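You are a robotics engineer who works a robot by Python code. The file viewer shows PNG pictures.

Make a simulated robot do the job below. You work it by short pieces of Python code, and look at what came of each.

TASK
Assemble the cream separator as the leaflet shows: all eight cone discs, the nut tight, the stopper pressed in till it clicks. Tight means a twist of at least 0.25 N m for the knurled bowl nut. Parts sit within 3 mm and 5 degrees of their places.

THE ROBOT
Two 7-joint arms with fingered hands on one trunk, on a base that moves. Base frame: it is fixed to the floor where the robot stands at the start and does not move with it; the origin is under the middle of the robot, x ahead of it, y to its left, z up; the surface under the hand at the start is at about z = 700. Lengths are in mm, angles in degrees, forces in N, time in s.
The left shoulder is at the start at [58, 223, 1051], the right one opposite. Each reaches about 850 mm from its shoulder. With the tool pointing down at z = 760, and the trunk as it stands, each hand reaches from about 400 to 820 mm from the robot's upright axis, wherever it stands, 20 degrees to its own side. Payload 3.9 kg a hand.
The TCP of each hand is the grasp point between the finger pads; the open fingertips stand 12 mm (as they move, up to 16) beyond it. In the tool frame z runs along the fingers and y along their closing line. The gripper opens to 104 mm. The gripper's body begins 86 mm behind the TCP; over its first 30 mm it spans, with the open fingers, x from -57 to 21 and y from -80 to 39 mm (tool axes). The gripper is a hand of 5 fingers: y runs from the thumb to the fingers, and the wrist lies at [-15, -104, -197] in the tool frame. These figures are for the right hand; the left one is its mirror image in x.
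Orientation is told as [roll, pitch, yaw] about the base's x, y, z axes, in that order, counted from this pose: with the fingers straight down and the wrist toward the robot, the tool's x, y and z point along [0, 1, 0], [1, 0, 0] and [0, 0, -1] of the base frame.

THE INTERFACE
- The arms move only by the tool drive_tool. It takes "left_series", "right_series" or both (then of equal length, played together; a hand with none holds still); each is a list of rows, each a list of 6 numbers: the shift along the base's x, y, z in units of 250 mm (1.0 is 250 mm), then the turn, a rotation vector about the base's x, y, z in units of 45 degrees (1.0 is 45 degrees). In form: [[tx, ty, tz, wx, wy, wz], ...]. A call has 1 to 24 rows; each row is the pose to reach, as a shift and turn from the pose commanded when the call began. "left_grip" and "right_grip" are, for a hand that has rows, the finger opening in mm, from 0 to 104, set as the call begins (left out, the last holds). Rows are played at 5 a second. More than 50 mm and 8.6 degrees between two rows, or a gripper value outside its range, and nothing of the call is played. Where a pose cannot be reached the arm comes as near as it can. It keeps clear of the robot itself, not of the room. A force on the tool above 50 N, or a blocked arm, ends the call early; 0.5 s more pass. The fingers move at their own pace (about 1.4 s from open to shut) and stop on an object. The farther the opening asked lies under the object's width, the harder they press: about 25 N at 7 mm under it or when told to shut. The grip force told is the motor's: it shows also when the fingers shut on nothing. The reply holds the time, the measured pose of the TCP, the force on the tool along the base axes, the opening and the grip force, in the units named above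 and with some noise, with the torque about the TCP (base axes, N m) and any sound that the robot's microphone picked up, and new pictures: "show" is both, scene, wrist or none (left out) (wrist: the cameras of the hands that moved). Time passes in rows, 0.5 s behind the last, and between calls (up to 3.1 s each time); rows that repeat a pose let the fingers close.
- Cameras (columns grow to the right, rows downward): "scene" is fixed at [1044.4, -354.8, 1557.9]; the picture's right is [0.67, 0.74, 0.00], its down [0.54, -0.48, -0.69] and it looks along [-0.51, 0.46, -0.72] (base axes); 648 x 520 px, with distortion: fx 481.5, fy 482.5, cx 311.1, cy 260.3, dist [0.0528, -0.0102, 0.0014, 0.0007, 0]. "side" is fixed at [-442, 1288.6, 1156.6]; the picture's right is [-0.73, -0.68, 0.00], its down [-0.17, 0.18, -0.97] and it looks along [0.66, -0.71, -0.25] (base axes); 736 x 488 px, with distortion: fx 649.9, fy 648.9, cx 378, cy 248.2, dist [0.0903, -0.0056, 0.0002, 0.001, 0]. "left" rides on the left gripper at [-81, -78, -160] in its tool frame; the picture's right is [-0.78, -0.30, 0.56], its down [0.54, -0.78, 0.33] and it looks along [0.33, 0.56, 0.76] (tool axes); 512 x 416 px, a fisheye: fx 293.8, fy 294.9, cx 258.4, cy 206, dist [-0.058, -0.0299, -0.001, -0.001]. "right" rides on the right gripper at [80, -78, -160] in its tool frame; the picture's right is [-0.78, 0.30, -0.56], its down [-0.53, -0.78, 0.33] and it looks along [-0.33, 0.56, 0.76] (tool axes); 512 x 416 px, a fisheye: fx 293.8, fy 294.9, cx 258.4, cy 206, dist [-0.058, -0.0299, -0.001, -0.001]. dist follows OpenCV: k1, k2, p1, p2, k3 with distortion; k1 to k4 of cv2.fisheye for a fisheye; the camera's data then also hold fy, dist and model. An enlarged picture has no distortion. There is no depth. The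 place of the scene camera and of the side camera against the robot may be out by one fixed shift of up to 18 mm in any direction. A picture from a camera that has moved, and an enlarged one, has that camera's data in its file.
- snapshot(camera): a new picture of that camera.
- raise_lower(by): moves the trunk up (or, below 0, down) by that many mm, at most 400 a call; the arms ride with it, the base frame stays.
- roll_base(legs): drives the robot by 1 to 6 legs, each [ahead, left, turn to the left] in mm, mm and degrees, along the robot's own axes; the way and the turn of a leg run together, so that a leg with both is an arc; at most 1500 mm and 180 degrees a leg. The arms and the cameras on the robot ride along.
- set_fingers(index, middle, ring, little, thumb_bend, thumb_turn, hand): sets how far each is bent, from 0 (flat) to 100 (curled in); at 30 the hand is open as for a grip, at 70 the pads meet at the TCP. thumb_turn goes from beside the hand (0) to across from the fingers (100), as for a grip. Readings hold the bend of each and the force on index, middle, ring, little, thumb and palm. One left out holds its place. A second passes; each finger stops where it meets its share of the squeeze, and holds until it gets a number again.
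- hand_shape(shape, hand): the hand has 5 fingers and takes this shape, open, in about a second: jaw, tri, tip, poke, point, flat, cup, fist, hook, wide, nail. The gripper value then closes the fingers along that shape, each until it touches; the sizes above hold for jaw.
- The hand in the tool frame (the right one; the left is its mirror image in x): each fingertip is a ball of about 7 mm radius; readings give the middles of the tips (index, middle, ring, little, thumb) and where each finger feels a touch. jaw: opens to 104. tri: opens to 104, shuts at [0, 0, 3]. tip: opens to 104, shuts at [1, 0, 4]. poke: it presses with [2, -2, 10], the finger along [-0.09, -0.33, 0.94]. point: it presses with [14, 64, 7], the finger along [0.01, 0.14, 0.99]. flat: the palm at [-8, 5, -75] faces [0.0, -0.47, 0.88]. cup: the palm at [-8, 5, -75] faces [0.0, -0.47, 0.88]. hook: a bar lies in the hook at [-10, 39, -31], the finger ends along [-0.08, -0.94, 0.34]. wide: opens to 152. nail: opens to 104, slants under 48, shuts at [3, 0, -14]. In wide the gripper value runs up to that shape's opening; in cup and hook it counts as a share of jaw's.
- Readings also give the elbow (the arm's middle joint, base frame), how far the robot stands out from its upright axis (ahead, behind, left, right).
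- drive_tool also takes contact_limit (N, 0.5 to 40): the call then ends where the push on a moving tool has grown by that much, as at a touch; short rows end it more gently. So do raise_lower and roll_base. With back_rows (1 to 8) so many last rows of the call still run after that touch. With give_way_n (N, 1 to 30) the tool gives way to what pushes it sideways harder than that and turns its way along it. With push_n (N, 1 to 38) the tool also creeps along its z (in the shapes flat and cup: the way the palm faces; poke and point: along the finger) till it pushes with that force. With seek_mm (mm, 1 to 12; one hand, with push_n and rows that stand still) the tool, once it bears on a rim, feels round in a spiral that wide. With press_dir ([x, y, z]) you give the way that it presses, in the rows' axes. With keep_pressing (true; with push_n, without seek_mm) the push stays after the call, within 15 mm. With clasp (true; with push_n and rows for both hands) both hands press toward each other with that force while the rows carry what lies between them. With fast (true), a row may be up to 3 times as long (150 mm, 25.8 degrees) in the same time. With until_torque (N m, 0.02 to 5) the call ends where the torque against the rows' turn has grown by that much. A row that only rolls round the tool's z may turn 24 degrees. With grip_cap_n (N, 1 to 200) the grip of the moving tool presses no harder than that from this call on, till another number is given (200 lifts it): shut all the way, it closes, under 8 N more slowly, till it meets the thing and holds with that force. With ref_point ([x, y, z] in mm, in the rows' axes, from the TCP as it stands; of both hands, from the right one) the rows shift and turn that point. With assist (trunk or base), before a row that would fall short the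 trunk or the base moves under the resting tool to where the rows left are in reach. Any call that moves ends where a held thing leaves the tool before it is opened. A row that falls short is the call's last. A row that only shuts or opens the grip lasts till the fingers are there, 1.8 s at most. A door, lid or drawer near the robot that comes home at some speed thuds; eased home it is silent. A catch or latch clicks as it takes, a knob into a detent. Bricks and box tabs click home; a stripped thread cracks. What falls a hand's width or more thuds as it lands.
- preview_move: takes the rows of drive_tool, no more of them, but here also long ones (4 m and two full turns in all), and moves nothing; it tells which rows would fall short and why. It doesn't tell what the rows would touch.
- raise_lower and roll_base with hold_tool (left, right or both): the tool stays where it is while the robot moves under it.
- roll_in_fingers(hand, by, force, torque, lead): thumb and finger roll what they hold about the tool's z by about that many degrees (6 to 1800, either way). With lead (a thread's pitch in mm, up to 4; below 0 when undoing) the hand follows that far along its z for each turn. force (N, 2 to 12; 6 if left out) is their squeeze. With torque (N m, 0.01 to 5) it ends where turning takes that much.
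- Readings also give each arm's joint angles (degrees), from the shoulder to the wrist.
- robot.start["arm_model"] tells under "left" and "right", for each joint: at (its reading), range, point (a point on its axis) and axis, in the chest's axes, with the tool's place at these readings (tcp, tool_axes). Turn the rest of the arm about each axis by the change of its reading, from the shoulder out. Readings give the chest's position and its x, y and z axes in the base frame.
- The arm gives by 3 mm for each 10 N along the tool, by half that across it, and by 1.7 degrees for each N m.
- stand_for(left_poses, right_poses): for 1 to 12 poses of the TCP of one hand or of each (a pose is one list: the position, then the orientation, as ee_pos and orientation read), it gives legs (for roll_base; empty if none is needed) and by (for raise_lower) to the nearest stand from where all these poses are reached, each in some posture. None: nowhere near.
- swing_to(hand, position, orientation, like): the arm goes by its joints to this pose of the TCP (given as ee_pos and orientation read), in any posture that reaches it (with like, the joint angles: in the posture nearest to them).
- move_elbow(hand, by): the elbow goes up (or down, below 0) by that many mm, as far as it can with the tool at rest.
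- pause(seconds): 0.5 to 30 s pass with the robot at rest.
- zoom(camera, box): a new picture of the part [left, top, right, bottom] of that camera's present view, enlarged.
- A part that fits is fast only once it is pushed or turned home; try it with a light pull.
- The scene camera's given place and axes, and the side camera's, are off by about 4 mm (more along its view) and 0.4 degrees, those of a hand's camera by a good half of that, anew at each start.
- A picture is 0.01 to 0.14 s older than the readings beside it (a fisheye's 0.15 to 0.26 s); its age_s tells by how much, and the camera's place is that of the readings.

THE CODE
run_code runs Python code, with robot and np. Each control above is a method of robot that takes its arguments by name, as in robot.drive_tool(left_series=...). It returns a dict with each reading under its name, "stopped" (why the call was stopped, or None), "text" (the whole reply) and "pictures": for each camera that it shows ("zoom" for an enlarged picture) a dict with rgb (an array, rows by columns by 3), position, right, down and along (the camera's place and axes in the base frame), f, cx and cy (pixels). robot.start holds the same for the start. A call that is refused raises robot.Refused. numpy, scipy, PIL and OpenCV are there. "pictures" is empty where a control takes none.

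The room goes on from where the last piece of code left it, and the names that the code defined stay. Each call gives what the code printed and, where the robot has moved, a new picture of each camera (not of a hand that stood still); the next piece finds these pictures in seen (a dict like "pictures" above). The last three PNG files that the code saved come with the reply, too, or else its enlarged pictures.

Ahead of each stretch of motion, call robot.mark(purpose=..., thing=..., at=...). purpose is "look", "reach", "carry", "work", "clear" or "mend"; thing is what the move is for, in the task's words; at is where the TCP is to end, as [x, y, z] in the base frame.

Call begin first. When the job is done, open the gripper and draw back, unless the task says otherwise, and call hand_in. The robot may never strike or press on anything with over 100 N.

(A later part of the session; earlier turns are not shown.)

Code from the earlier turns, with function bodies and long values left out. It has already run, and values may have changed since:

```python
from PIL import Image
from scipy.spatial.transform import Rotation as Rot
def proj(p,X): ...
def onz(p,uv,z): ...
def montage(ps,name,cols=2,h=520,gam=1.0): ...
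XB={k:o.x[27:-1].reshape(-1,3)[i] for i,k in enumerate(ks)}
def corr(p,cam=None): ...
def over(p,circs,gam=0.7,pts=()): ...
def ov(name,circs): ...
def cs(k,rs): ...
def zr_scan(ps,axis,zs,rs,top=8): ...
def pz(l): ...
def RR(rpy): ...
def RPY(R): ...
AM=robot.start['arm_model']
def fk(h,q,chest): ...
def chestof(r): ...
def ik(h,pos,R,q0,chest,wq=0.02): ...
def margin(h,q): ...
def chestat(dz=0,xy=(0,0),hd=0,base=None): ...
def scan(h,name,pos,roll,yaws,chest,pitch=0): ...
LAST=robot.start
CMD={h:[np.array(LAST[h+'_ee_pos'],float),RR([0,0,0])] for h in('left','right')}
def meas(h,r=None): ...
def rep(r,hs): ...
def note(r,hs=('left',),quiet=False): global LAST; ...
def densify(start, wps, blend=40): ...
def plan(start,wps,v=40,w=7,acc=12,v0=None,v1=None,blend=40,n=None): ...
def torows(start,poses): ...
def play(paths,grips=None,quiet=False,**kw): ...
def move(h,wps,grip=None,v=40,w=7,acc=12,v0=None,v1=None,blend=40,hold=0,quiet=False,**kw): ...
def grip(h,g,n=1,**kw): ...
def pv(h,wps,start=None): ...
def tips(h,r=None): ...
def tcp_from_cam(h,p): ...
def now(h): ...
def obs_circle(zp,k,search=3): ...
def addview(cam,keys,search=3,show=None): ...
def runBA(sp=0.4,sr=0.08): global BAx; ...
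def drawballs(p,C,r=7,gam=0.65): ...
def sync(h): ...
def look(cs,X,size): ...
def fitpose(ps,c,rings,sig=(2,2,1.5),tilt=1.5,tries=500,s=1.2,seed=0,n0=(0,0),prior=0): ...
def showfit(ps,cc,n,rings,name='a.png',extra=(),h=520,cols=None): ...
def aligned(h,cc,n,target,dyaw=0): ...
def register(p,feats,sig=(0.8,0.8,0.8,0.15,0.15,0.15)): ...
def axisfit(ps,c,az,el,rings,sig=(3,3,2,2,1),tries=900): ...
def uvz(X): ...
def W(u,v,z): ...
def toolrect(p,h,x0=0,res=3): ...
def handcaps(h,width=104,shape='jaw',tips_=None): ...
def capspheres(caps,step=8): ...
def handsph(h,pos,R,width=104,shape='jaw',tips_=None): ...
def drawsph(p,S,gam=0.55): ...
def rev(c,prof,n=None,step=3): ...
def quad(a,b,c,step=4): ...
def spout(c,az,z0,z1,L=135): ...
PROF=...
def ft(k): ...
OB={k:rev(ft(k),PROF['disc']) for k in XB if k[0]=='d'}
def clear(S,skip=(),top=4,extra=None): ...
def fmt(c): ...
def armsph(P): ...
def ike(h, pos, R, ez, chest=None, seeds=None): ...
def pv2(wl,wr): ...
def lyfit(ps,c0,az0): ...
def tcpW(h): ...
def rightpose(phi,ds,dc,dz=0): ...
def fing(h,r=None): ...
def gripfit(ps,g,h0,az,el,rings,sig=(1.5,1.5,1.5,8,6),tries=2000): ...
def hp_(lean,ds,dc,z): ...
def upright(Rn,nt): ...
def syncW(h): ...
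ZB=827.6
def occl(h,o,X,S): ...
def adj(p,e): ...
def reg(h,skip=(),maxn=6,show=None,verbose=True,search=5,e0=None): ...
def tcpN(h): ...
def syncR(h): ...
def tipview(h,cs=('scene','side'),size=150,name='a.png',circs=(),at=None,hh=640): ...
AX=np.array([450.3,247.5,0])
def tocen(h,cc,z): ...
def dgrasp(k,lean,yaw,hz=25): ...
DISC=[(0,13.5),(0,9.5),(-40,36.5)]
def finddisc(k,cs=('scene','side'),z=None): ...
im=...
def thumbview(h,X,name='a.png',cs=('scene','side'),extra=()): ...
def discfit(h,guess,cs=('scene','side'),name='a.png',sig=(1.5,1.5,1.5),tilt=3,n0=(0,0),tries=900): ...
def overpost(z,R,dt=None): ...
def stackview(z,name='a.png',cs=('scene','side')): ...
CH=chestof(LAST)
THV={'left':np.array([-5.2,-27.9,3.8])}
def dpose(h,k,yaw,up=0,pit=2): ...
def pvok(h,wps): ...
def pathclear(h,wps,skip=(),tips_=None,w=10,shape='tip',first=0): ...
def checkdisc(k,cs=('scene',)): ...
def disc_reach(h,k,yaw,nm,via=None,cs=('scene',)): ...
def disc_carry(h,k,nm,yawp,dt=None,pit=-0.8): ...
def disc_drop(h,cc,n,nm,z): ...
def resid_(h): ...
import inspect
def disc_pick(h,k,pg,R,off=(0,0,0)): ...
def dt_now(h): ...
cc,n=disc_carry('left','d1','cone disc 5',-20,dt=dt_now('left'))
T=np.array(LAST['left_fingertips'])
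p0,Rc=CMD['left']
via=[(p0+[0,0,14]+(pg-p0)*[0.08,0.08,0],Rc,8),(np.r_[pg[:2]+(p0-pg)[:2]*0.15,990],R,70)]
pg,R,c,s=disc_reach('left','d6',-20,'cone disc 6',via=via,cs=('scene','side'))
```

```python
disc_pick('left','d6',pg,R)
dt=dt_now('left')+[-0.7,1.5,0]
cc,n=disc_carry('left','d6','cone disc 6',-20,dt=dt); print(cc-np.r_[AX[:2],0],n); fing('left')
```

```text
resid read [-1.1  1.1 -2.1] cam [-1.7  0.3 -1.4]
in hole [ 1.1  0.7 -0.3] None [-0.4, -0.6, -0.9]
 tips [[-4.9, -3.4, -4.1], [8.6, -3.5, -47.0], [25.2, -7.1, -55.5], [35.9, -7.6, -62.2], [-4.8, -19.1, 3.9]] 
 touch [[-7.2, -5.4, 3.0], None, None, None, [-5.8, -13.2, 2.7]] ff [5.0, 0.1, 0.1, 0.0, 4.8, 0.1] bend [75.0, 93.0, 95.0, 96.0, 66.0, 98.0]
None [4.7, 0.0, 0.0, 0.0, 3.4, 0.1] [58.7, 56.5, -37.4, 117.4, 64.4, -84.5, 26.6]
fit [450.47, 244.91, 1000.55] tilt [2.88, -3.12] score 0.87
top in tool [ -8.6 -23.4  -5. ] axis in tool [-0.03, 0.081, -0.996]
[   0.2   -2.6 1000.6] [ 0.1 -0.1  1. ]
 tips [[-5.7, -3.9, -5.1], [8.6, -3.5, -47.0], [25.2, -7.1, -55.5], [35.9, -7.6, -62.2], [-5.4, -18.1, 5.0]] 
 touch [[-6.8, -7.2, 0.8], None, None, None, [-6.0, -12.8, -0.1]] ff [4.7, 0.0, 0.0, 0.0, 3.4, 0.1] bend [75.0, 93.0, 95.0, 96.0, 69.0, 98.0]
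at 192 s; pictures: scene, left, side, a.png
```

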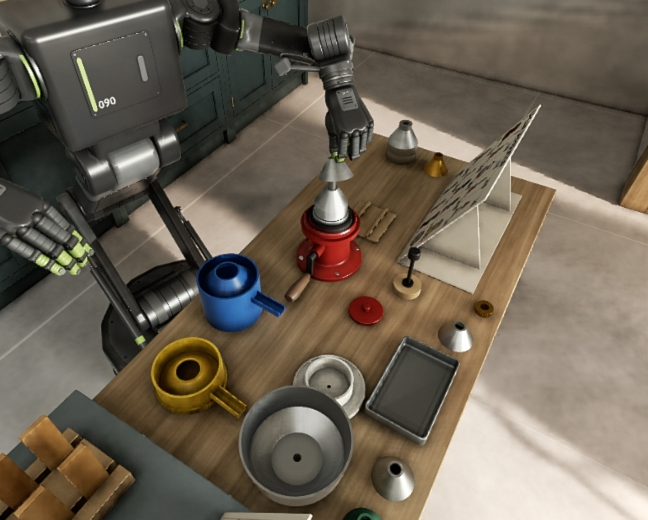

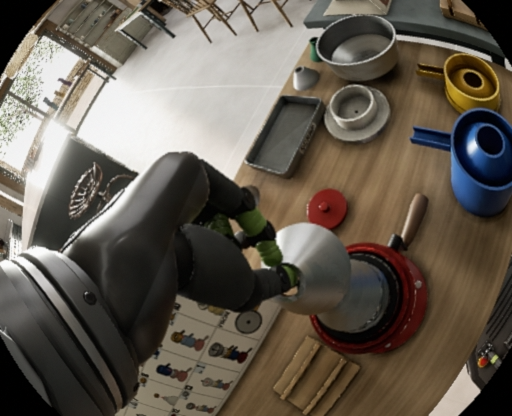

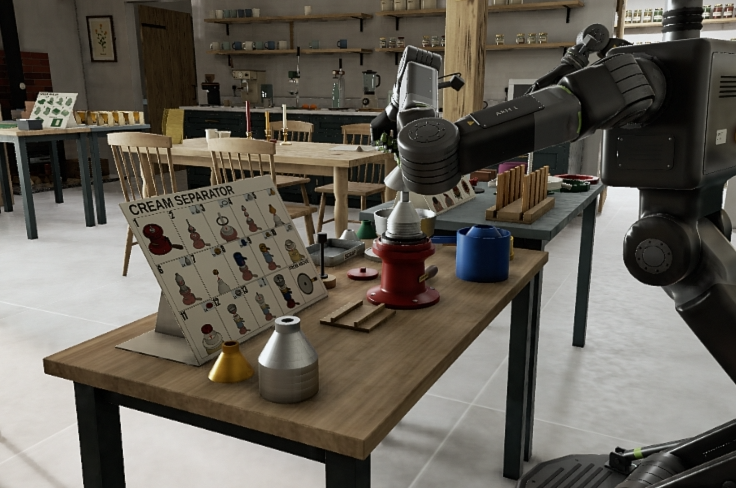

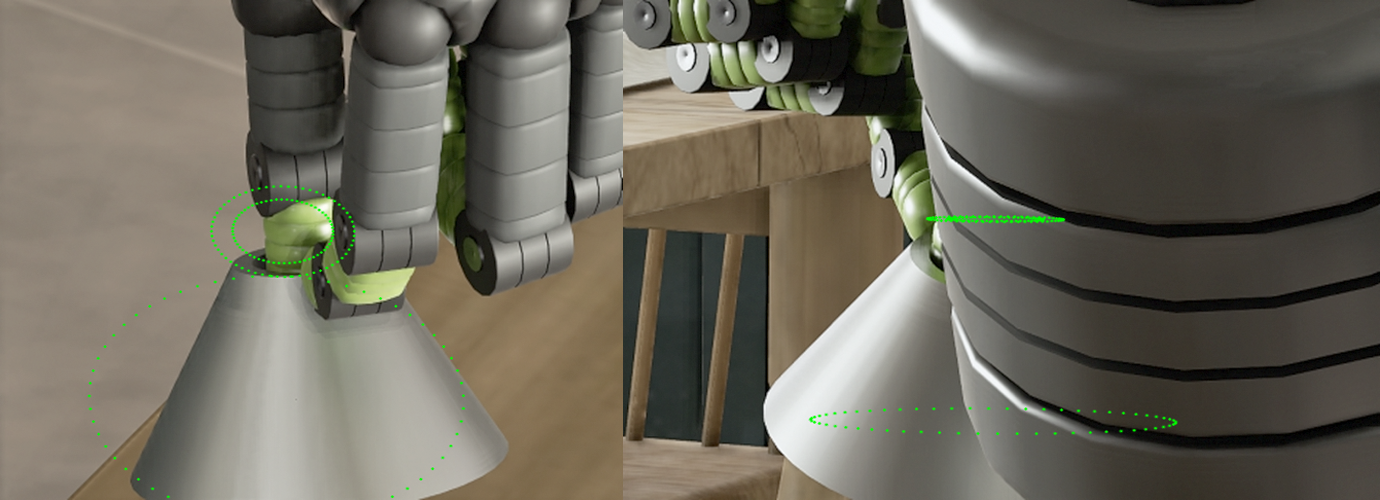

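```python
ps=look(('scene','side'),[455,247,978],110)
best=None
for n0 in [(-20,0),(-15,10),(-15,-10),(-25,10),(-25,-10)]:
    cc,n=fitpose(ps,[451,247,993],[(0,13.5),(-40,36.5),(-40,36.5)],sig=(2.5,2.5,2.5),tilt=6,n0=n0,tries=900)
    print(n0,cc,n)
showfit(ps,cc,n,DISC,'a.png',cols=2,h=600,extra=[([AX[0],AX[1],ZB+145],7)])
```

```text
fit [451.05, 250.06, 992.65] tilt [-20.26, 9.51] score 2.46
(-20, 0) [451.1 250.1 992.7] [-0.3  0.2  0.9]
fit [450.99, 250.05, 992.61] tilt [-20.28, 9.48] score 2.46
(-15, 10) [451.  250.  992.6] [-0.3  0.2  0.9]
fit [451.05, 250.11, 992.66] tilt [-20.16, 9.45] score 2.46
(-15, -10) [451.1 250.1 992.7] [-0.3  0.2  0.9]
fit [451.03, 250.13, 992.64] tilt [-20.17, 9.43] score 2.46
(-25, 10) [451.  250.1 992.6] [-0.3  0.2  0.9]
fit [451.06, 250.09, 992.65] tilt [-20.21, 9.48] score 2.46
(-25, -10) [451.1 250.1 992.6] [-0.3  0.2  0.9]
at 192 s; pictures: a.png
```

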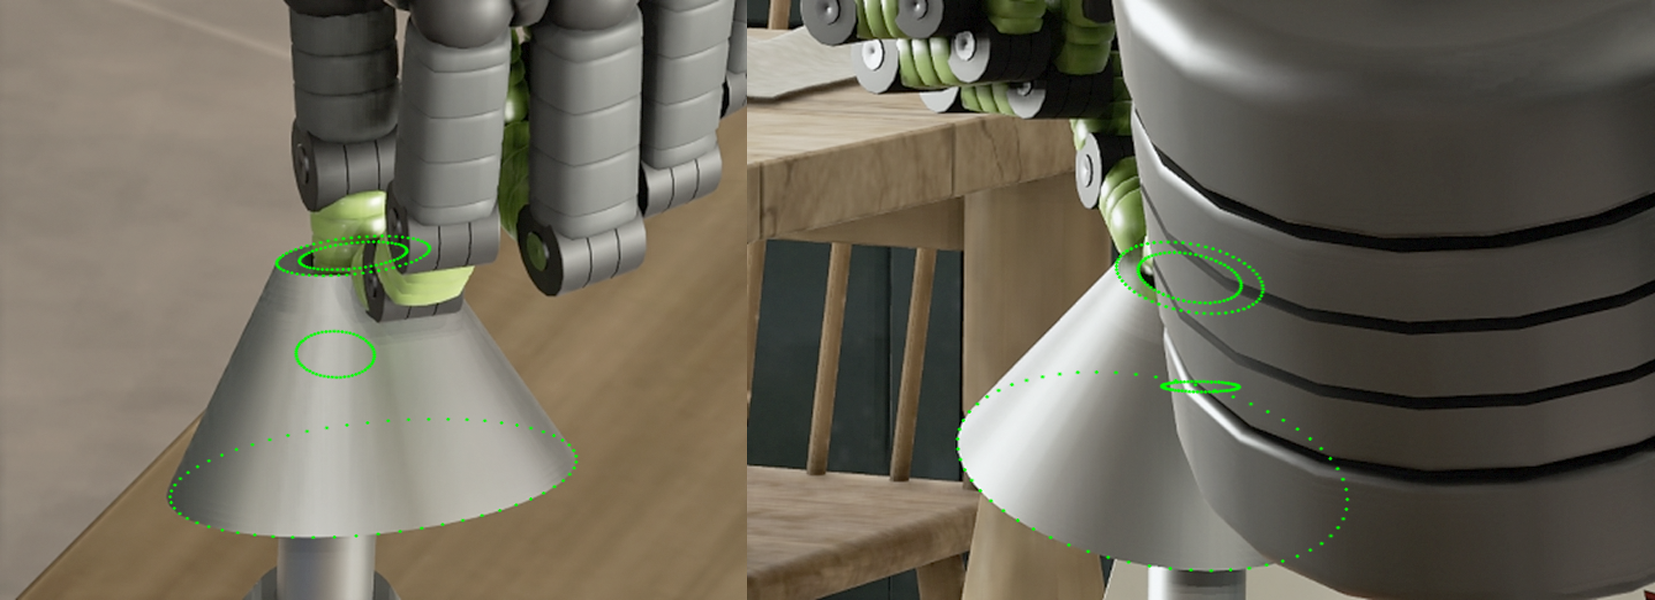

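```python
print(AM['left']['range'])
p,Rm=meas('left'); p0,Rc=CMD['left']
ax=np.cross(n,[0,0,1]); ang=np.arcsin(np.linalg.norm(ax)); Q=Rot.from_rotvec(ax/np.linalg.norm(ax)*ang).as_matrix()
tgt=np.array([AX[0],AX[1],992.0])
p1=tgt+Q@(p-cc)+(p0-p); R1=Q@Rc
print(p1,RPY(R1),pvok('left',[(p1,R1)]))
print(ik('left',p1,R1,LAST['left_joint angles'],chestof(LAST) )[:3])
```

```text
[[-66.0, 170.0], [-23.0, 147.0], [-147.0, 147.0], [2.0, 144.0], [-164.0, 164.0], [-115.0, 115.0], [-172.0, 172.0]]
[474.5 241.2 986.5] [  1.8  21.1 -19.7] True
(array([  75.2,   47.4,  -53.7,  100.8,   72.8, -100.6,   24.5]), np.float64(0.004066739680749891), np.float64(0.0018951065191900398))
at 192 s; pictures: scene, side
```

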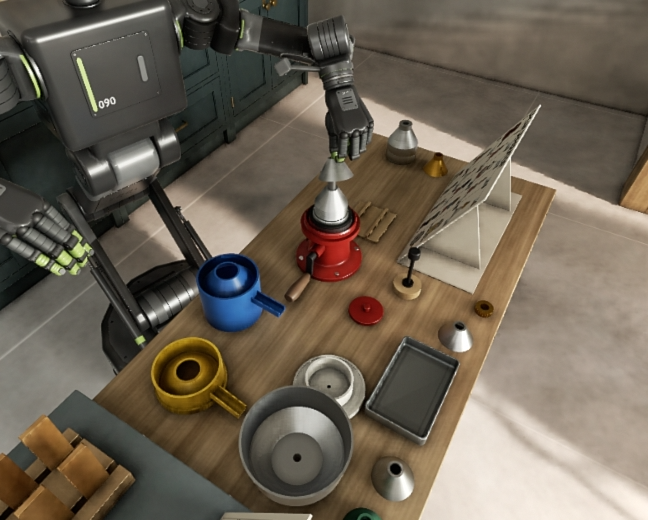

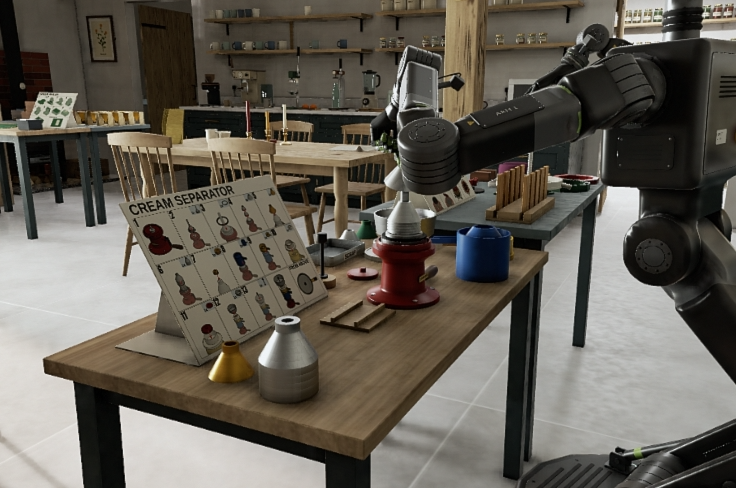

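```python
robot.mark(purpose='carry',thing='cone disc 6',at=[float(x) for x in p1])
r=move('left',[(p1,R1)],v=25,w=4.5,acc=8,quiet=True); print(r['stopped'],r['left_finger forces'],r['left_joint angles'])
cc,n=discfit('left',tgt,sig=(2,2,2),tilt=5)
```

```text
None [4.9, 0.1, 0.0, 0.0, 3.4, 0.0] [72.5, 46.1, -50.2, 101.4, 70.5, -102.7, 24.3]
fit [450.74, 246.27, 989.74] tilt [-0.2, 0.54] score 1.74
top in tool [ -4.3 -25.3   4.4] axis in tool [0.039, -0.364, -0.93]
at 194 s; pictures: scene, left, side, a.png
```

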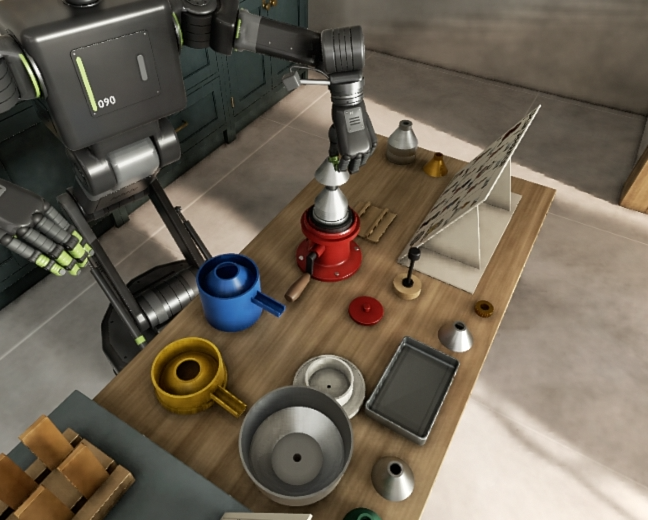

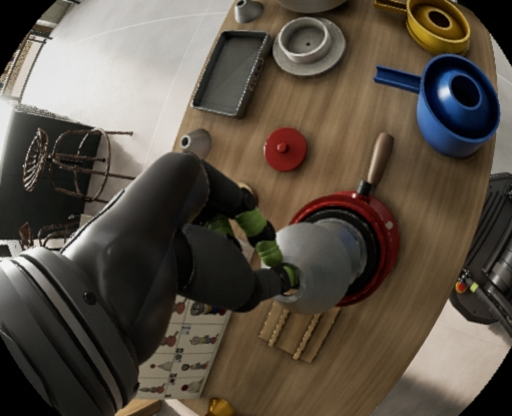

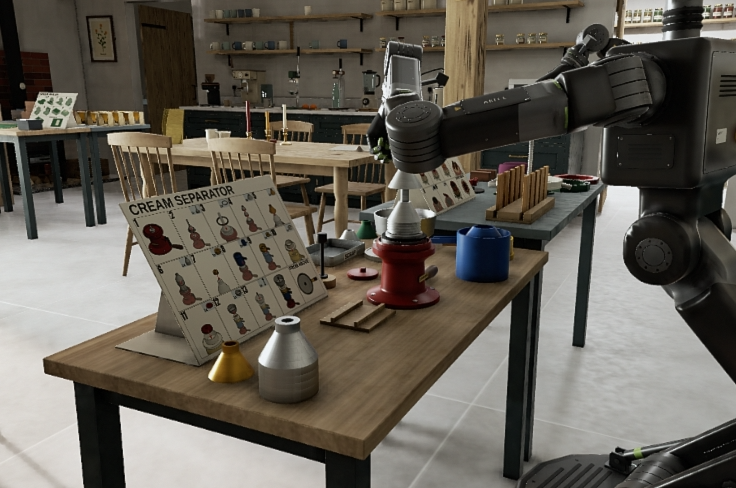

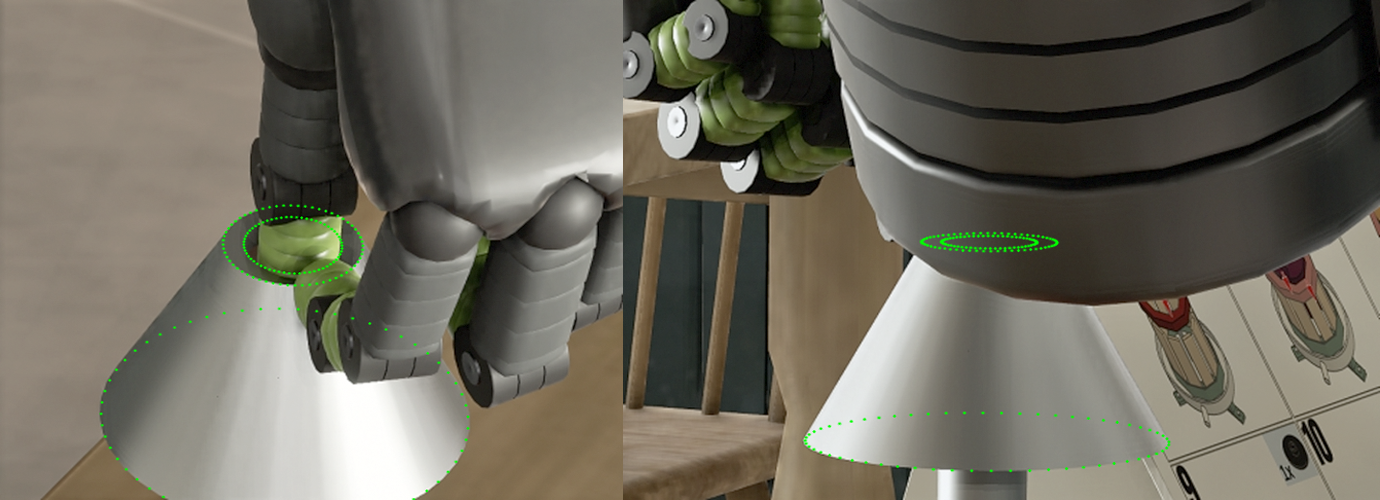

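```python
robot.mark(purpose='clear',thing='cone disc 6',at=[float(x) for x in meas('left')[0]])
r=note(robot.set_fingers(hand='left',thumb_bend=59),quiet=True); fing('left')
print(stackview(923.8,'b.png'))
```

```text
tips [[-6.5, -4.6, -5.6], [8.6, -3.5, -47.0], [25.2, -7.1, -55.5], [35.9, -7.6, -62.2], [-3.1, -31.1, 3.9]] 
 touch None ff [0.0, 0.0, 0.0, 0.0, 0.1, 0.1] bend [76.0, 93.0, 95.0, 96.0, 55.0, 99.0]
fit [450.35, 247.93, 923.8] tilt [-0.64, -0.29] score 2.37
[450.4 247.9 923.8]
at 196 s; pictures: scene, left, side, b.png
```

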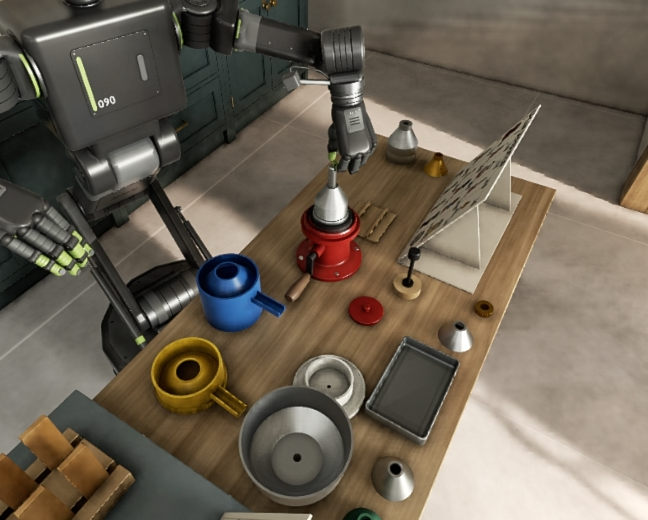

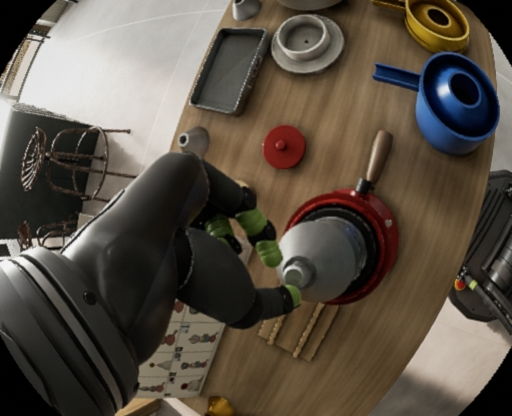

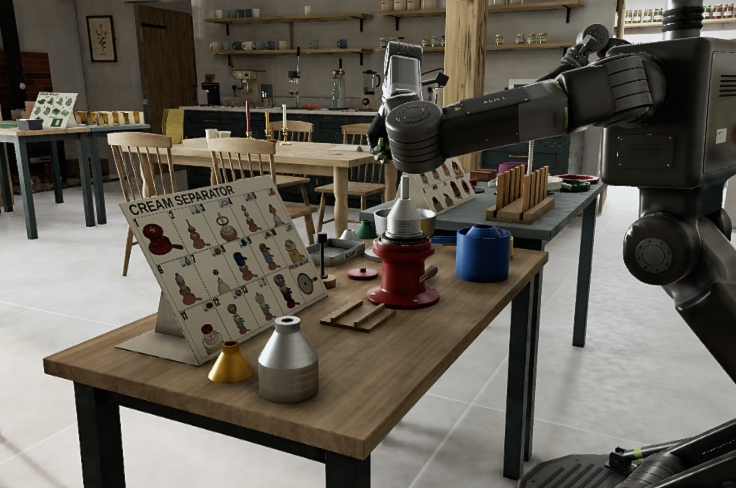

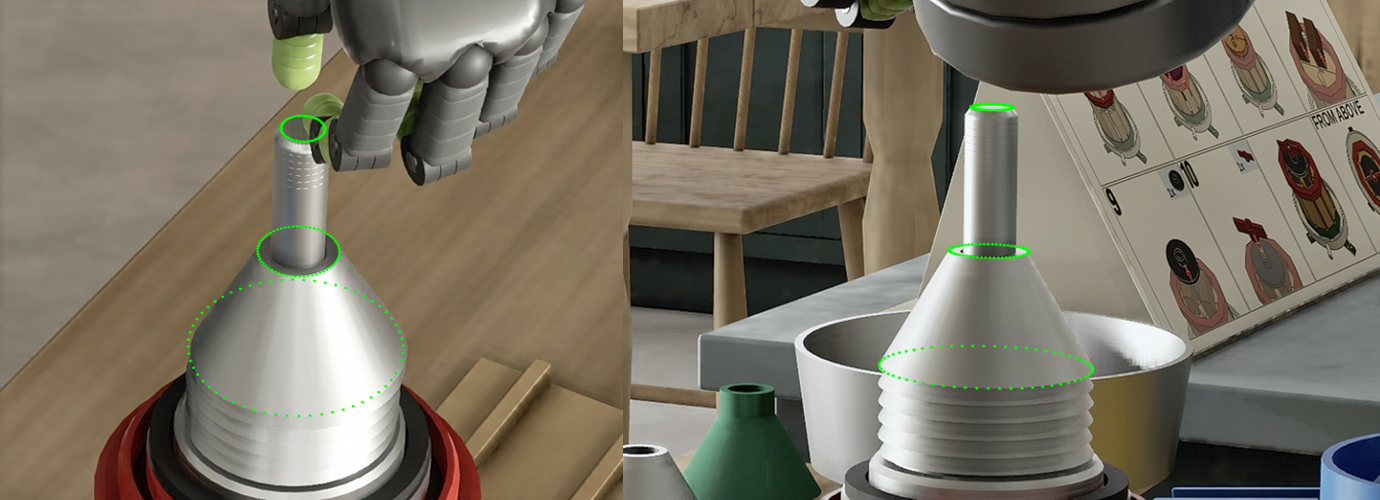

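```python
print(LAST['text'])
P,_=fk('left',LAST['left_joint angles'],chestof(LAST)); print(np.round(P)); print(np.linalg.norm(P[3]-P[1]),np.linalg.norm(P[5]-P[3]))
print(CH)
```

```text
time: 195.5
left_ee_pos: [475.7, 241.5, 984.7]
left_orientation: [1.9, 21.0, -19.6]
left_force: [0.3, -0.7, 0.5]
left_mean force: [0.16, 0.2, -0.22]
left_wrist_torque: [0.01, 0.02, 0.02]
left_grip_width: 13.4
left_finger_force: 0.0
left_shape: fingers
left_bend: [76.0, 93.0, 95.0, 96.0, 55.0, 99.0]
left_finger forces: [0.0, 0.0, 0.0, 0.0, 0.1, 0.1]
left_fingertips: [[-6.5, -4.6, -5.6], [8.6, -3.5, -47.0], [25.2, -7.1, -55.5], [35.9, -7.6, -62.2], [-3.1, -31.1, 3.9]]
left_joint angles: [72.4, 46.1, -50.1, 101.5, 70.5, -102.6, 24.3]
left_elbow: [256.1, 447.7, 1074.6]
right_ee_pos: [429.6, -295.4, 1079.1]
right_orientation: [8.3, 0.6, 32.5]
right_force: [0.0, 0.0, 0.1]
right_mean force: [-0.04, -0.18, 0.16]
right_wrist_torque: [0.03, -0.03, -0.01]
right_grip_width: 103.7
right_finger_force: 0.1
right_shape: jaw
right_bend: [30.0, 30.0, 30.0, 30.0, 30.0, 97.0]
right_finger forces: [0.0, 0.0, 0.0, 0.1, 0.0, 0.1]
right_fingertips: [[5.9, 57.9, 2.7], [-11.1, 59.3, 4.5], [-28.8, 58.8, 0.1], [-43.1, 56.7, -20.4], [0.0, -58.7, 1.9]]
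right_joint angles: [81.0, 73.2, -51.7, 109.8, -79.9, 79.1, -172.5]
right_elbow: [134.4, -531.8, 1138.6]
trunk travel left (down, up): [-266.0, 125.0]
robot x, y, heading: [-1.6, -0.2, 0.2]
stands out: [549.0, 385.0, 528.0, 606.0]
chest position: [-12.2, -0.6, 1151.9]
chest axes: [[0.9983, 0.0, -0.0585], [0.0, 1.0, 0.0005], [0.0585, -0.0005, 0.9983]]
[[  26.  150. 1151.]
 [  27.  220. 1151.]
 [  90.  291. 1127.]
 [ 253.  446. 1078.]
 [ 327.  393. 1118.]
 [ 451.  256. 1209.]
 [ 466.  253. 1156.]
 [ 474.  240.  987.]]
328.1993885076034 303.1300856468445
(array([ -12.9,   -0.5, 1152.7]), array([[ 1. ,  0. ,  0.1],
       [ 0. ,  1. , -0. ],
       [-0.1,  0. ,  1. ]]))
at 196 s; pictures: none, as the robot has not moved
```

```python
CH=chestof(LAST)
def wristof(h,pos,R): 
    P,Rt=fk(h,AM[h]['at'],(np.zeros(3),np.eye(3))); w=Rt.T@(P[5]-P[7]); return pos+R@w
def shoulder(h,ch): return fk(h,AM[h]['at'],ch)[0][1]
print(wristof('left',np.zeros(3),np.eye(3)),wristof('right',np.zeros(3),np.eye(3)))
THV['right']=THV['left']*[-1,1,1]
def Dw(h,pos,R,ch): return np.linalg.norm(wristof(h,np.array(pos,float),R)-shoulder(h,ch))
def bestD(h,f,ch,mode):
    v=[(Dw(h,*f(y),ch),y) for y in range(-90,91,10)]
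    return '%d@%d'%(min(v) if mode=='min' else max(v))
for st in [(183,86,10),(170,60,5),(150,50,0),(130,40,-5),(200,60,5),(225,15,-15)]:
    ch=chestat(0,st[:2],st[2]); print(st,'uv',uvz([st[0],st[1],0])[:2].round(),'shoulders',shoulder('left',ch).round(),shoulder('right',ch).round())
    for h in('left','right'):
        o={k:bestD(h,lambda y:dpose(h,k,y),ch,'min') for k in('d7','d8')}
        o.update({k:bestD(h,lambda y:(XB[k]-[0,0,7],RR([0,0,y])),ch,'min') for k in('nut','cham','blue','tank')})
        o['post']=[int(Dw(h,overpost(995,RR([0,0,y])),RR([0,0,y]),ch)) for y in((0,-30,-60,-90) if h=='left' else (0,30,60,90))]
        print('   ',h,o)
```

```text
[  15.  -104.4 -197.2] [ -15.  -104.4 -197.2]
(183, 86, 10) uv [200.  30.] shoulders [ 171.  307. 1151.] [ 249. -132. 1149.]
    left {'d7': '598@10', 'd8': '765@-10', 'nut': '583@20', 'cham': '558@-20', 'blue': '343@-40', 'tank': '662@-30', 'post': [208, 224, 259, 301]}
    right {'d7': '657@20', 'd8': '628@-10', 'nut': '699@40', 'cham': '432@10', 'blue': '179@20', 'tank': '450@-10', 'post': [390, 361, 353, 370]}
(170, 60, 5) uv [180.   9.] shoulders [ 177.  281. 1151.] [ 216. -163. 1149.]
    left {'d7': '592@20', 'd8': '749@-10', 'nut': '581@20', 'cham': '542@-20', 'blue': '321@-40', 'tank': '643@-30', 'post': [198, 218, 256, 297]}
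    right {'d7': '699@20', 'd8': '663@-10', 'nut': '741@40', 'cham': '467@10', 'blue': '207@30', 'tank': '481@-10', 'post': [430, 402, 396, 414]}
(150, 50, 0) uv [158.   5.] shoulders [ 176.  270. 1151.] [ 177. -176. 1149.]
    left {'d7': '593@20', 'd8': '746@-10', 'nut': '583@20', 'cham': '538@-20', 'blue': '314@-40', 'tank': '637@-30', 'post': [199, 221, 259, 300]}
    right {'d7': '737@20', 'd8': '702@-10', 'nut': '777@30', 'cham': '505@10', 'blue': '237@20', 'tank': '519@0', 'post': [458, 432, 428, 449]}
(130, 40, -5) uv [136.   1.] shoulders [ 176.  257. 1151.] [ 137. -188. 1149.]
    left {'d7': '594@20', 'd8': '742@-10', 'nut': '586@20', 'cham': '533@-20', 'blue': '306@-40', 'tank': '631@-30', 'post': [200, 224, 263, 304]}
    right {'d7': '775@20', 'd8': '742@0', 'nut': '812@30', 'cham': '543@10', 'blue': '270@20', 'tank': '558@0', 'post': [486, 462, 461, 483]}
(200, 60, 5) uv [209.  -0.] shoulders [ 207.  281. 1151.] [ 246. -163. 1149.]
    left {'d7': '564@20', 'd8': '723@-10', 'nut': '554@20', 'cham': '518@-20', 'blue': '306@-50', 'tank': '619@-30', 'post': [169, 189, 227, 268]}
    right {'d7': '677@20', 'd8': '635@-10', 'nut': '720@40', 'cham': '442@10', 'blue': '191@30', 'tank': '453@-10', 'post': [420, 390, 381, 397]}
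(225, 15, -15) uv [220. -50.] shoulders [ 308.  221. 1151.] [ 192. -210. 1149.]
    left {'d7': '477@20', 'd8': '613@-10', 'nut': '482@30', 'cham': '414@-20', 'blue': '221@-60', 'tank': '507@-30', 'post': [87, 123, 163, 196]}
    right {'d7': '746@20', 'd8': '695@0', 'nut': '788@40', 'cham': '503@10', 'blue': '243@30', 'tank': '507@0', 'post': [483, 455, 448, 466]}
at 196 s; pictures: none, as the robot has not moved
```

```python
a=robot.zoom(camera='scene',box=[40,150,300,430])['pictures']['zoom']
b=robot.zoom(camera='side',box=[436,150,736,488])['pictures']['zoom']
montage([a['rgb'],b['rgb']],'a.png',h=800,cols=2)
print(robot.stand_for(left_poses=[list(dpose('left','d7',0)[0])+[0,2,0],list(overpost(995,RR([0,0,-50])))+[0,0,-50]])['text'])
print(robot.stand_for(left_poses=[list(dpose('left','d8',-20)[0])+[0,2,-20]])['text'])
print(robot.stand_for(right_poses=[list(dpose('right','d8',15)[0])+[0,2,15]])['text'])
```

```text
legs: [[150.0, 0.0, 0.0]]
by: -200.0
legs: [[150.0, 0.0, 0.0], [0.0, 0.0, -30.0]]
by: -200.0
legs: [[300.0, 150.0, 0.0], [0.0, 0.0, 15.0]]
by: 0.0
at 196 s; pictures: scene, side
```

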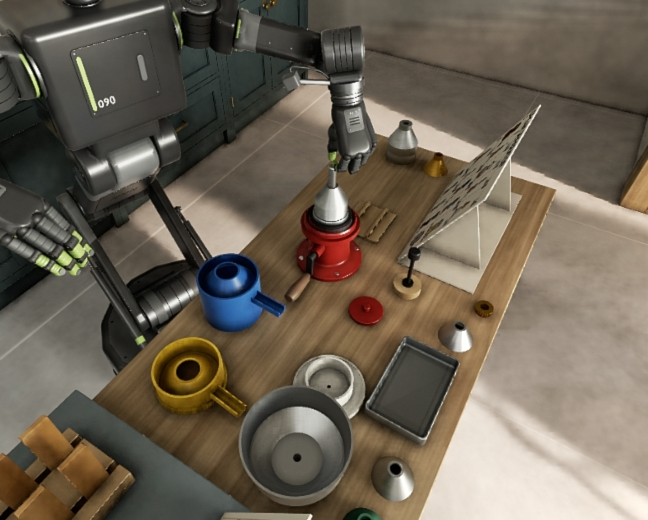

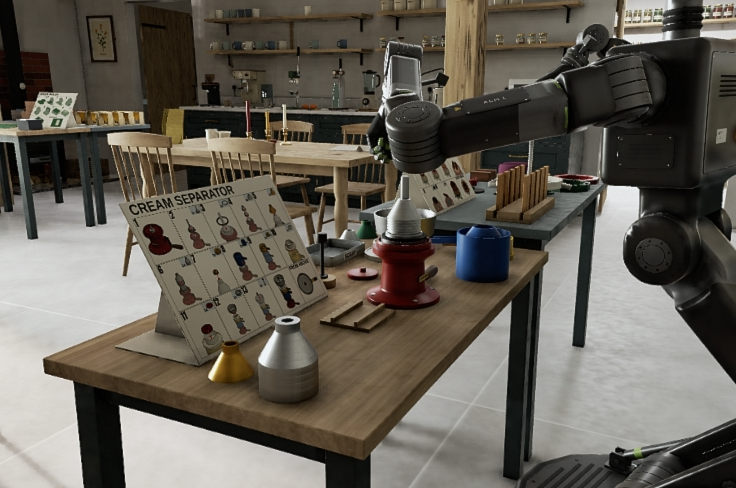

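```python
SR=[[40,55,-10,110,100,-85,15],[70,30,30,60,90,-50,0],[90,60,-20,110,100,-90,-30]]
def tst(h,name,pos,R,ch,ez,skip=(),shape='tip',w=10,T=None):
    q,e,P=ike(h,np.array(pos,float),R,ez,ch,SR if h=='right' else None)
    print('  %-6s %-5s'%(name,h),'err %.1f'%e,np.round(q).astype(int).tolist(),'elbow',P[3].round(),'| arm',fmt(clear(armsph(P),skip,2)),'| hand',fmt(clear(handsph(h,np.array(pos,float),R,w,shape,T),skip,2)))
    return q
TL=np.array([[-5.7,-6,-5.1],[8.6,-3.5,-47],[25.2,-7.1,-55.5],[35.9,-7.6,-62.2],[-5.9,-23,3.7]]); TR=TL*[-1,1,1]
for st in [(150,95,37)]:
    ch=chestat(0,st[:2],st[2]); print(st,'uv',uvz([st[0],st[1],0])[:2].round(),'shoulders',shoulder('left',ch).round(),shoulder('right',ch).round())
    for y in(0,20,40): tst('right','d8 %d'%y,*dpose('right','d8',y),ch,1080,['d8'],T=TR)
    for y in(30,50,70): tst('right','d7 %d'%y,*dpose('right','d7',y),ch,1080,['d7'],T=TR)
    for y in(40,55,70,85): tst('right','nut %d'%y,XB['nut']-[0,0,3],RR([0,0,y]),ch,1080,['nut'],w=55)
    for y in(55,70,85,100): tst('right','post %d'%y,overpost(995,RR([0,0,y])),RR([0,0,y]),ch,1100,T=TR)
    for y in(30,60): tst('left','brass %d'%y,XB['brass']-[0,0,3],RR([0,0,y]),ch,1080,['brass'],w=45)
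    for y in(30,60): tst('left','hood %d'%y,XB['hood']-[0,0,3],RR([0,0,y]),ch,1080,['hood'],w=55,shape='tri')
    for y in(-20,10): tst('left','post %d'%y,[AX[0],AX[1],1100],RR([0,0,y]),ch,1200,w=40,shape='tri')
s=seen['side']
for nm,px,y in [('hip c',(655,250),110),('hip front',(622,250),110),('chest front low',(603,185),170),('thigh',(675,325),60),('base front',(518,478),0)]:
    d=s['along']+s['right']*(px[0]-s['cx'])/s['f']+s['down']*(px[1]-s['cy'])/s['f']; t=(y-s['position'][1])/d[1]; print(nm,(s['position']+d*t).round())
```

```text
(150, 95, 37) uv [171.  48.] shoulders [  39.  287. 1151.] [ 307.  -70. 1149.]
  d8 0   right err 0.0 [64, 60, -84, 59, 57, -40, 55] elbow [ 598. -194. 1062.] | arm tank:101 cham:169 | hand table:26 green:45
  d8 20  right err 0.0 [65, 61, -87, 54, 79, -31, 19] elbow [ 599. -194. 1066.] | arm tank:101 green:165 | hand table:26 tank:50
  d8 40  right err 0.0 [62, 58, -78, 46, 105, -35, -27] elbow [ 600. -184. 1053.] | arm tank:101 green:156 | hand table:26 tank:51
  d7 30  right err 0.1 [73, 28, -93, 54, 54, -43, 51] elbow [ 613.  -11. 1045.] | arm stopper:120 leaflet:127 | hand table:26 leaflet:45
  d7 50  right err 0.0 [76, 28, -98, 50, 78, -33, 17] elbow [ 616.   -9. 1055.] | arm stopper:138 leaflet:147 | hand table:26 nut:59
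  d7 70  right err 0.0 [73, 26, -92, 40, 103, -37, -28] elbow [ 610.    3. 1045.] | arm stopper:157 leaflet:162 | hand table:26 nut:50
  nut 40 right err 0.0 [72, 10, -96, 31, 66, -33, 34] elbow [ 571.   83. 1028.] | arm leaflet:49 stopper:66 | hand leaflet:-11 table:0
  nut 55 right err 0.1 [76, 8, -117, 24, 114, -26, -6] elbow [ 571.   95. 1042.] | arm leaflet:74 stopper:82 | hand leaflet:-3 table:0
  nut 70 right err 5.7 [68, 1, -12, 7, 40, -41, -48] elbow [ 549.  115. 1025.] | arm stack:93 base:94 | hand table:0 leaflet:28
  nut 85 right err 20.7 [68, 2, -11, 7, 47, -48, -67] elbow [ 554.  109. 1026.] | arm stack:101 base:102 | hand table:0 d7:27
  post 55 right err 0.0 [82, 31, -70, 136, 56, -101, 77] elbow [ 628.  -19. 1100.] | arm stack:181 base:182 | hand stack:8 base:8
  post 70 right err 0.0 [82, 35, -69, 136, 60, -90, 62] elbow [ 631.  -43. 1100.] | arm stack:184 base:185 | hand stack:8 base:8
  post 85 right err 0.0 [81, 38, -68, 134, 67, -81, 45] elbow [ 632.  -61. 1100.] | arm stack:185 base:186 | hand stack:8 base:8
  post 100 right err 0.0 [81, 40, -68, 131, 76, -74, 27] elbow [ 632.  -71. 1100.] | arm stack:185 base:186 | hand stack:8 base:8
  brass 30 left  err 0.0 [74, 54, -98, 74, 67, -29, 28] elbow [  43.  607. 1080.] | arm hood:90 table:204 | hand hood:29 table:38
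  brass 60 left  err 0.0 [76, 50, -101, 79, 42, -48, 78] elbow [  64.  606. 1080.] | arm hood:102 table:204 | hand table:38 hood:43
  hood 30 left  err 0.0 [40, 75, -53, 100, 62, -42, 23] elbow [ -95.  578. 1080.] | arm table:266 brass:289 | hand brass:81 table:100
  hood 60 left  err 0.0 [50, 73, -64, 106, 39, -60, 69] elbow [ -75.  586. 1078.] | arm table:266 brass:281 | hand brass:87 table:100
  post -20 left  err 0.0 [101, 21, -68, 120, 83, -81, 44] elbow [ 225.  552. 1200.] | arm stack:296 base:296 | hand stack:118 base:118
  post 10 left  err 0.0 [101, 12, -66, 122, 72, -102, 77] elbow [ 265.  520. 1200.] | arm stack:286 base:287 | hand stack:118 base:118
hip c [-28. 110. 860.]
hip front [ 33. 110. 849.]
chest front low [ 54. 170. 977.]
thigh [-62.  60. 709.]
base front [284.   0. 192.]
at 196 s; pictures: none, as the robot has not moved
```

```python
ST=(175,78,41)
s=corr(robot.snapshot(camera='scene')['pictures']['scene']) if False else None
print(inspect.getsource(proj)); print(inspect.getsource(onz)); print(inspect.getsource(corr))
pz=corr(robot.zoom(camera='scene',box=[0,140,400,520])['pictures']['zoom'])
from PIL import Image, ImageDraw
im=Image.fromarray(pz['rgb']); d=ImageDraw.Draw(im)
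for st,col in [((0,0,0),'yellow'),(ST,'cyan')]:
    Rz=Rot.from_euler('z',st[2],degrees=True).as_matrix()
    C=[Rz@np.array(c)+[st[0],st[1],0] for c in [(284,-320,190),(284,320,190),(-385,320,190),(-385,-320,190),(284,-320,190)]]
    print([uvz(c)[:2].round().tolist() for c in C[:4]])
    d.line([tuple(np.ravel(proj(pz,c))) for c in C],fill=col,width=2)
im.save('a.png'); print(im.size)
ps=corr(seen['scene']); print('grey table corner',uvz(onz(ps,(77,390),700)))
```

```text
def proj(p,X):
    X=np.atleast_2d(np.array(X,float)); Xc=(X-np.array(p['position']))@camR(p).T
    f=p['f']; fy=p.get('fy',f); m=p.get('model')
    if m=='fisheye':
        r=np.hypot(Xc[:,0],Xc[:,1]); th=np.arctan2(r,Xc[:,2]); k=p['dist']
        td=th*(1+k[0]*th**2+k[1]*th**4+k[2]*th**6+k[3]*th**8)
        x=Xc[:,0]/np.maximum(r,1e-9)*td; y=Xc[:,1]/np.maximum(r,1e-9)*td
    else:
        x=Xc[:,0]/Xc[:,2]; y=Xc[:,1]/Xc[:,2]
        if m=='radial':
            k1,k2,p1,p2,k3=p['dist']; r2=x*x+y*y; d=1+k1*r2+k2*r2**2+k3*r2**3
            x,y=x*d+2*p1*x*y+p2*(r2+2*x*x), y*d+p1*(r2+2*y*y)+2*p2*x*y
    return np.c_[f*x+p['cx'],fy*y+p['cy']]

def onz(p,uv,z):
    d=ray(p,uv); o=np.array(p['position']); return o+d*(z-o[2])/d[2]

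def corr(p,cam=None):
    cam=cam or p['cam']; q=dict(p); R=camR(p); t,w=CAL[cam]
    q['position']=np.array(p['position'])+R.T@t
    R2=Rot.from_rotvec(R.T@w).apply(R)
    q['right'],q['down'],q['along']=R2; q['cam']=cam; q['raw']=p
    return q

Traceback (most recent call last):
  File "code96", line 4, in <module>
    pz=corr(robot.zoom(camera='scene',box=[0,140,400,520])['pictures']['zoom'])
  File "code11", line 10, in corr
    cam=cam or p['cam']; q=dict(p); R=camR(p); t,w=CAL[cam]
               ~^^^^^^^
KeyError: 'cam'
at 196 s; pictures: 553_zoom.png
```

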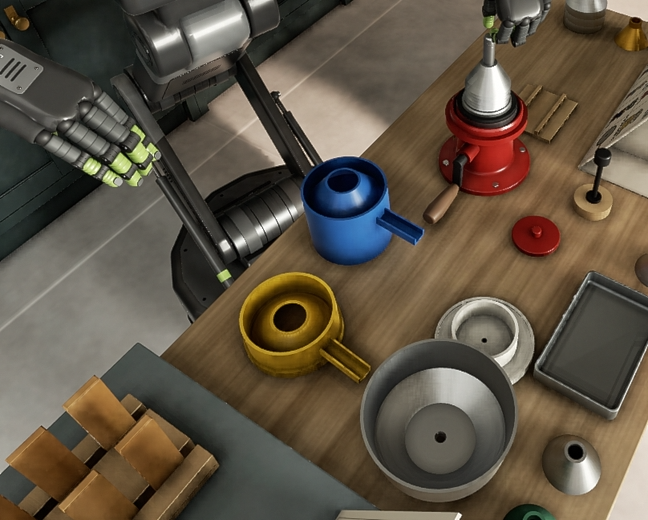

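```python
p0,Rc=CMD['left']
WP=[(p0+[0,0,22],Rc,12),(np.array([440.,275,1040]),RR([0,0,-5]))]
print(pathclear('left',WP,[],np.array(LAST['left_fingertips']))); assert pvok('left',WP)
robot.mark(purpose='clear',thing='cone disc 6',at=[440.,275.,1040.])
r=move('left',WP,v=30,acc=8,quiet=True); print(r['stopped'],r['left_joint angles'],r['left_elbow'])
th=np.radians(ST[2]); d=np.array(ST[:2])-np.array(r['robot x, y, heading'][:2])
al=Rot.from_euler('z',-th/2).apply([d[0],d[1],0])[:2]/(np.sin(th/2)/(th/2)); print(al)
pg8,R8=dpose('right','d8',20)
robot.mark(purpose='reach',thing='cone disc 7',at=[float(x) for x in pg8])
r=note(robot.roll_base(legs=[[float(al[0]),float(al[1]),float(ST[2])]]),('left','right')); print(r['text'])
```

```text
(23.8, 'stack', 0)
None [70.1, 65.3, -43.8, 124.5, 67.8, -90.6, 45.2] [170.0, 515.6, 1102.6]
[197.   11.6]
t=200.6 stopped=None
 left pos [325.9, 576.7, 1037.9] rpy [0.0, 0.0, 36.6] (cmd [ 440.  275. 1040.] [ 0.  0. -5.]) F [0.8, 0.1, 0.1] T [-0.01, -0.04, -0.01] w 6.9 gf 0.1
   ff [0.0, 0.1, 0.0, 0.0, 0.0, 0.0] q [70.1, 65.3, -43.8, 124.5, 67.9, -90.6, 45.1] elbow [-37.6, 580.2, 1101.0]
 right pos [693.5, 141.3, 1079.1] rpy [8.1, 0.6, 74.0] (cmd [ 430. -380. 1070.] [10.  0. 40.]) F [0.4, 0.5, 0.2] T [-0.05, -0.01, 0.01] w 103.7 gf 0.0
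   ff [0.0, 0.0, 0.0, 0.0, 0.1, 0.1] q [81.3, 73.2, -51.6, 109.7, -79.8, 79.4, -172.4] elbow [631.5, -228.1, 1138.6]
 chest [168.0, 69.9, 1149.7] []
time: 200.6
left_ee_pos: [325.9, 576.7, 1037.9]
left_orientation: [0.0, 0.0, 36.6]
left_force: [0.8, 0.1, 0.1]
left_wrist_torque: [-0.01, -0.04, -0.01]
left_grip_width: 6.9
left_finger_force: 0.1
left_shape: fingers
left_bend: [76.0, 93.0, 95.0, 96.0, 59.0, 98.0]
left_finger forces: [0.0, 0.1, 0.0, 0.0, 0.0, 0.0]
left_fingertips: [[-6.5, -4.6, -5.6], [8.6, -3.5, -47.0], [25.2, -7.1, -55.5], [35.9, -7.6, -62.2], [-4.8, -24.8, 4.3]]
left_joint angles: [70.1, 65.3, -43.8, 124.5, 67.9, -90.6, 45.1]
left_elbow: [-37.6, 580.2, 1101.0]
right_ee_pos: [693.5, 141.3, 1079.1]
right_orientation: [8.1, 0.6, 74.0]
right_force: [0.4, 0.5, 0.2]
right_wrist_torque: [-0.05, -0.01, 0.01]
right_grip_width: 103.7
right_finger_force: 0.0
right_shape: jaw
right_bend: [30.0, 30.0, 30.0, 30.0, 30.0, 97.0]
right_finger forces: [0.0, 0.0, 0.0, 0.0, 0.1, 0.1]
right_fingertips: [[5.9, 57.9, 2.7], [-11.1, 59.3, 4.5], [-28.8, 58.8, 0.1], [-43.1, 56.7, -20.4], [0.0, -58.7, 1.9]]
right_joint angles: [81.3, 73.2, -51.6, 109.7, -79.8, 79.4, -172.4]
right_elbow: [631.5, -228.1, 1138.6]
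trunk travel left (down, up): [-265.0, 126.0]
robot x, y, heading: [178.4, 78.3, 41.3]
stands out: [512.0, 386.0, 592.0, 605.0]
chest position: [168.0, 69.9, 1149.7]
chest axes: [[0.7484, 0.6605, -0.0595], [-0.6617, 0.7498, 0.0001], [0.0447, 0.0393, 0.9982]]
at 201 s; pictures: scene, right, left, side
```

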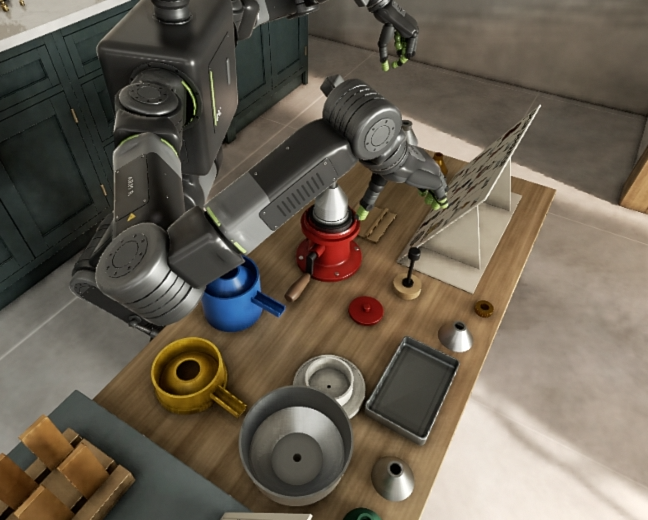

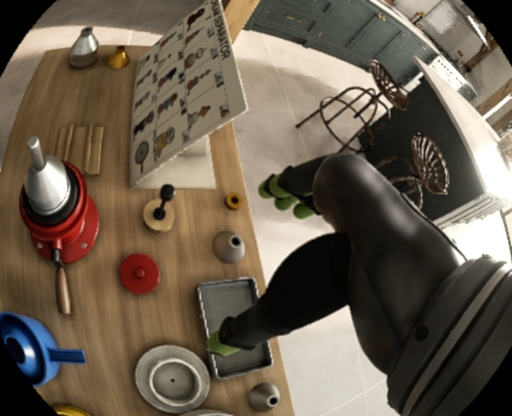

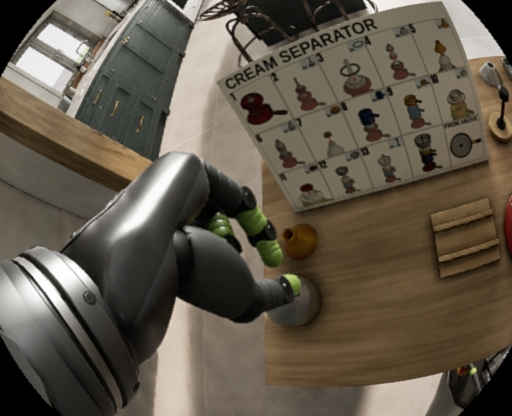

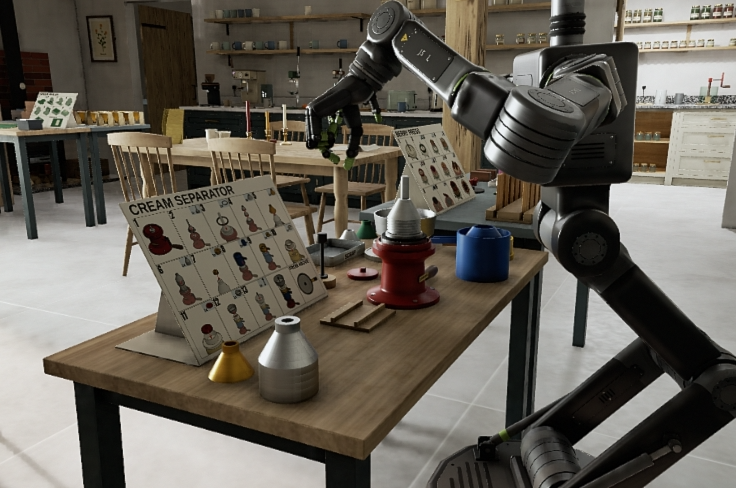

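```python
syncR('left'); syncR('right'); CH=chestof(LAST)
ims=[]
for h,idx in (('left',[0,4]),('right',[0,4]),):
    T=tips(h); p_,R_=meas(h)
    B=[T[0],T[4]+R_@np.array([0,-2.6,0])]
    for p in look(('scene','side'),(B[0]+B[1])/2 if h=='left' else B[1],70):
        ims.append(drawballs(p,B,7.8,0.55))
montage(ims,'a.png',h=480,cols=2)
```

```text
at 201 s; pictures: a.png
```

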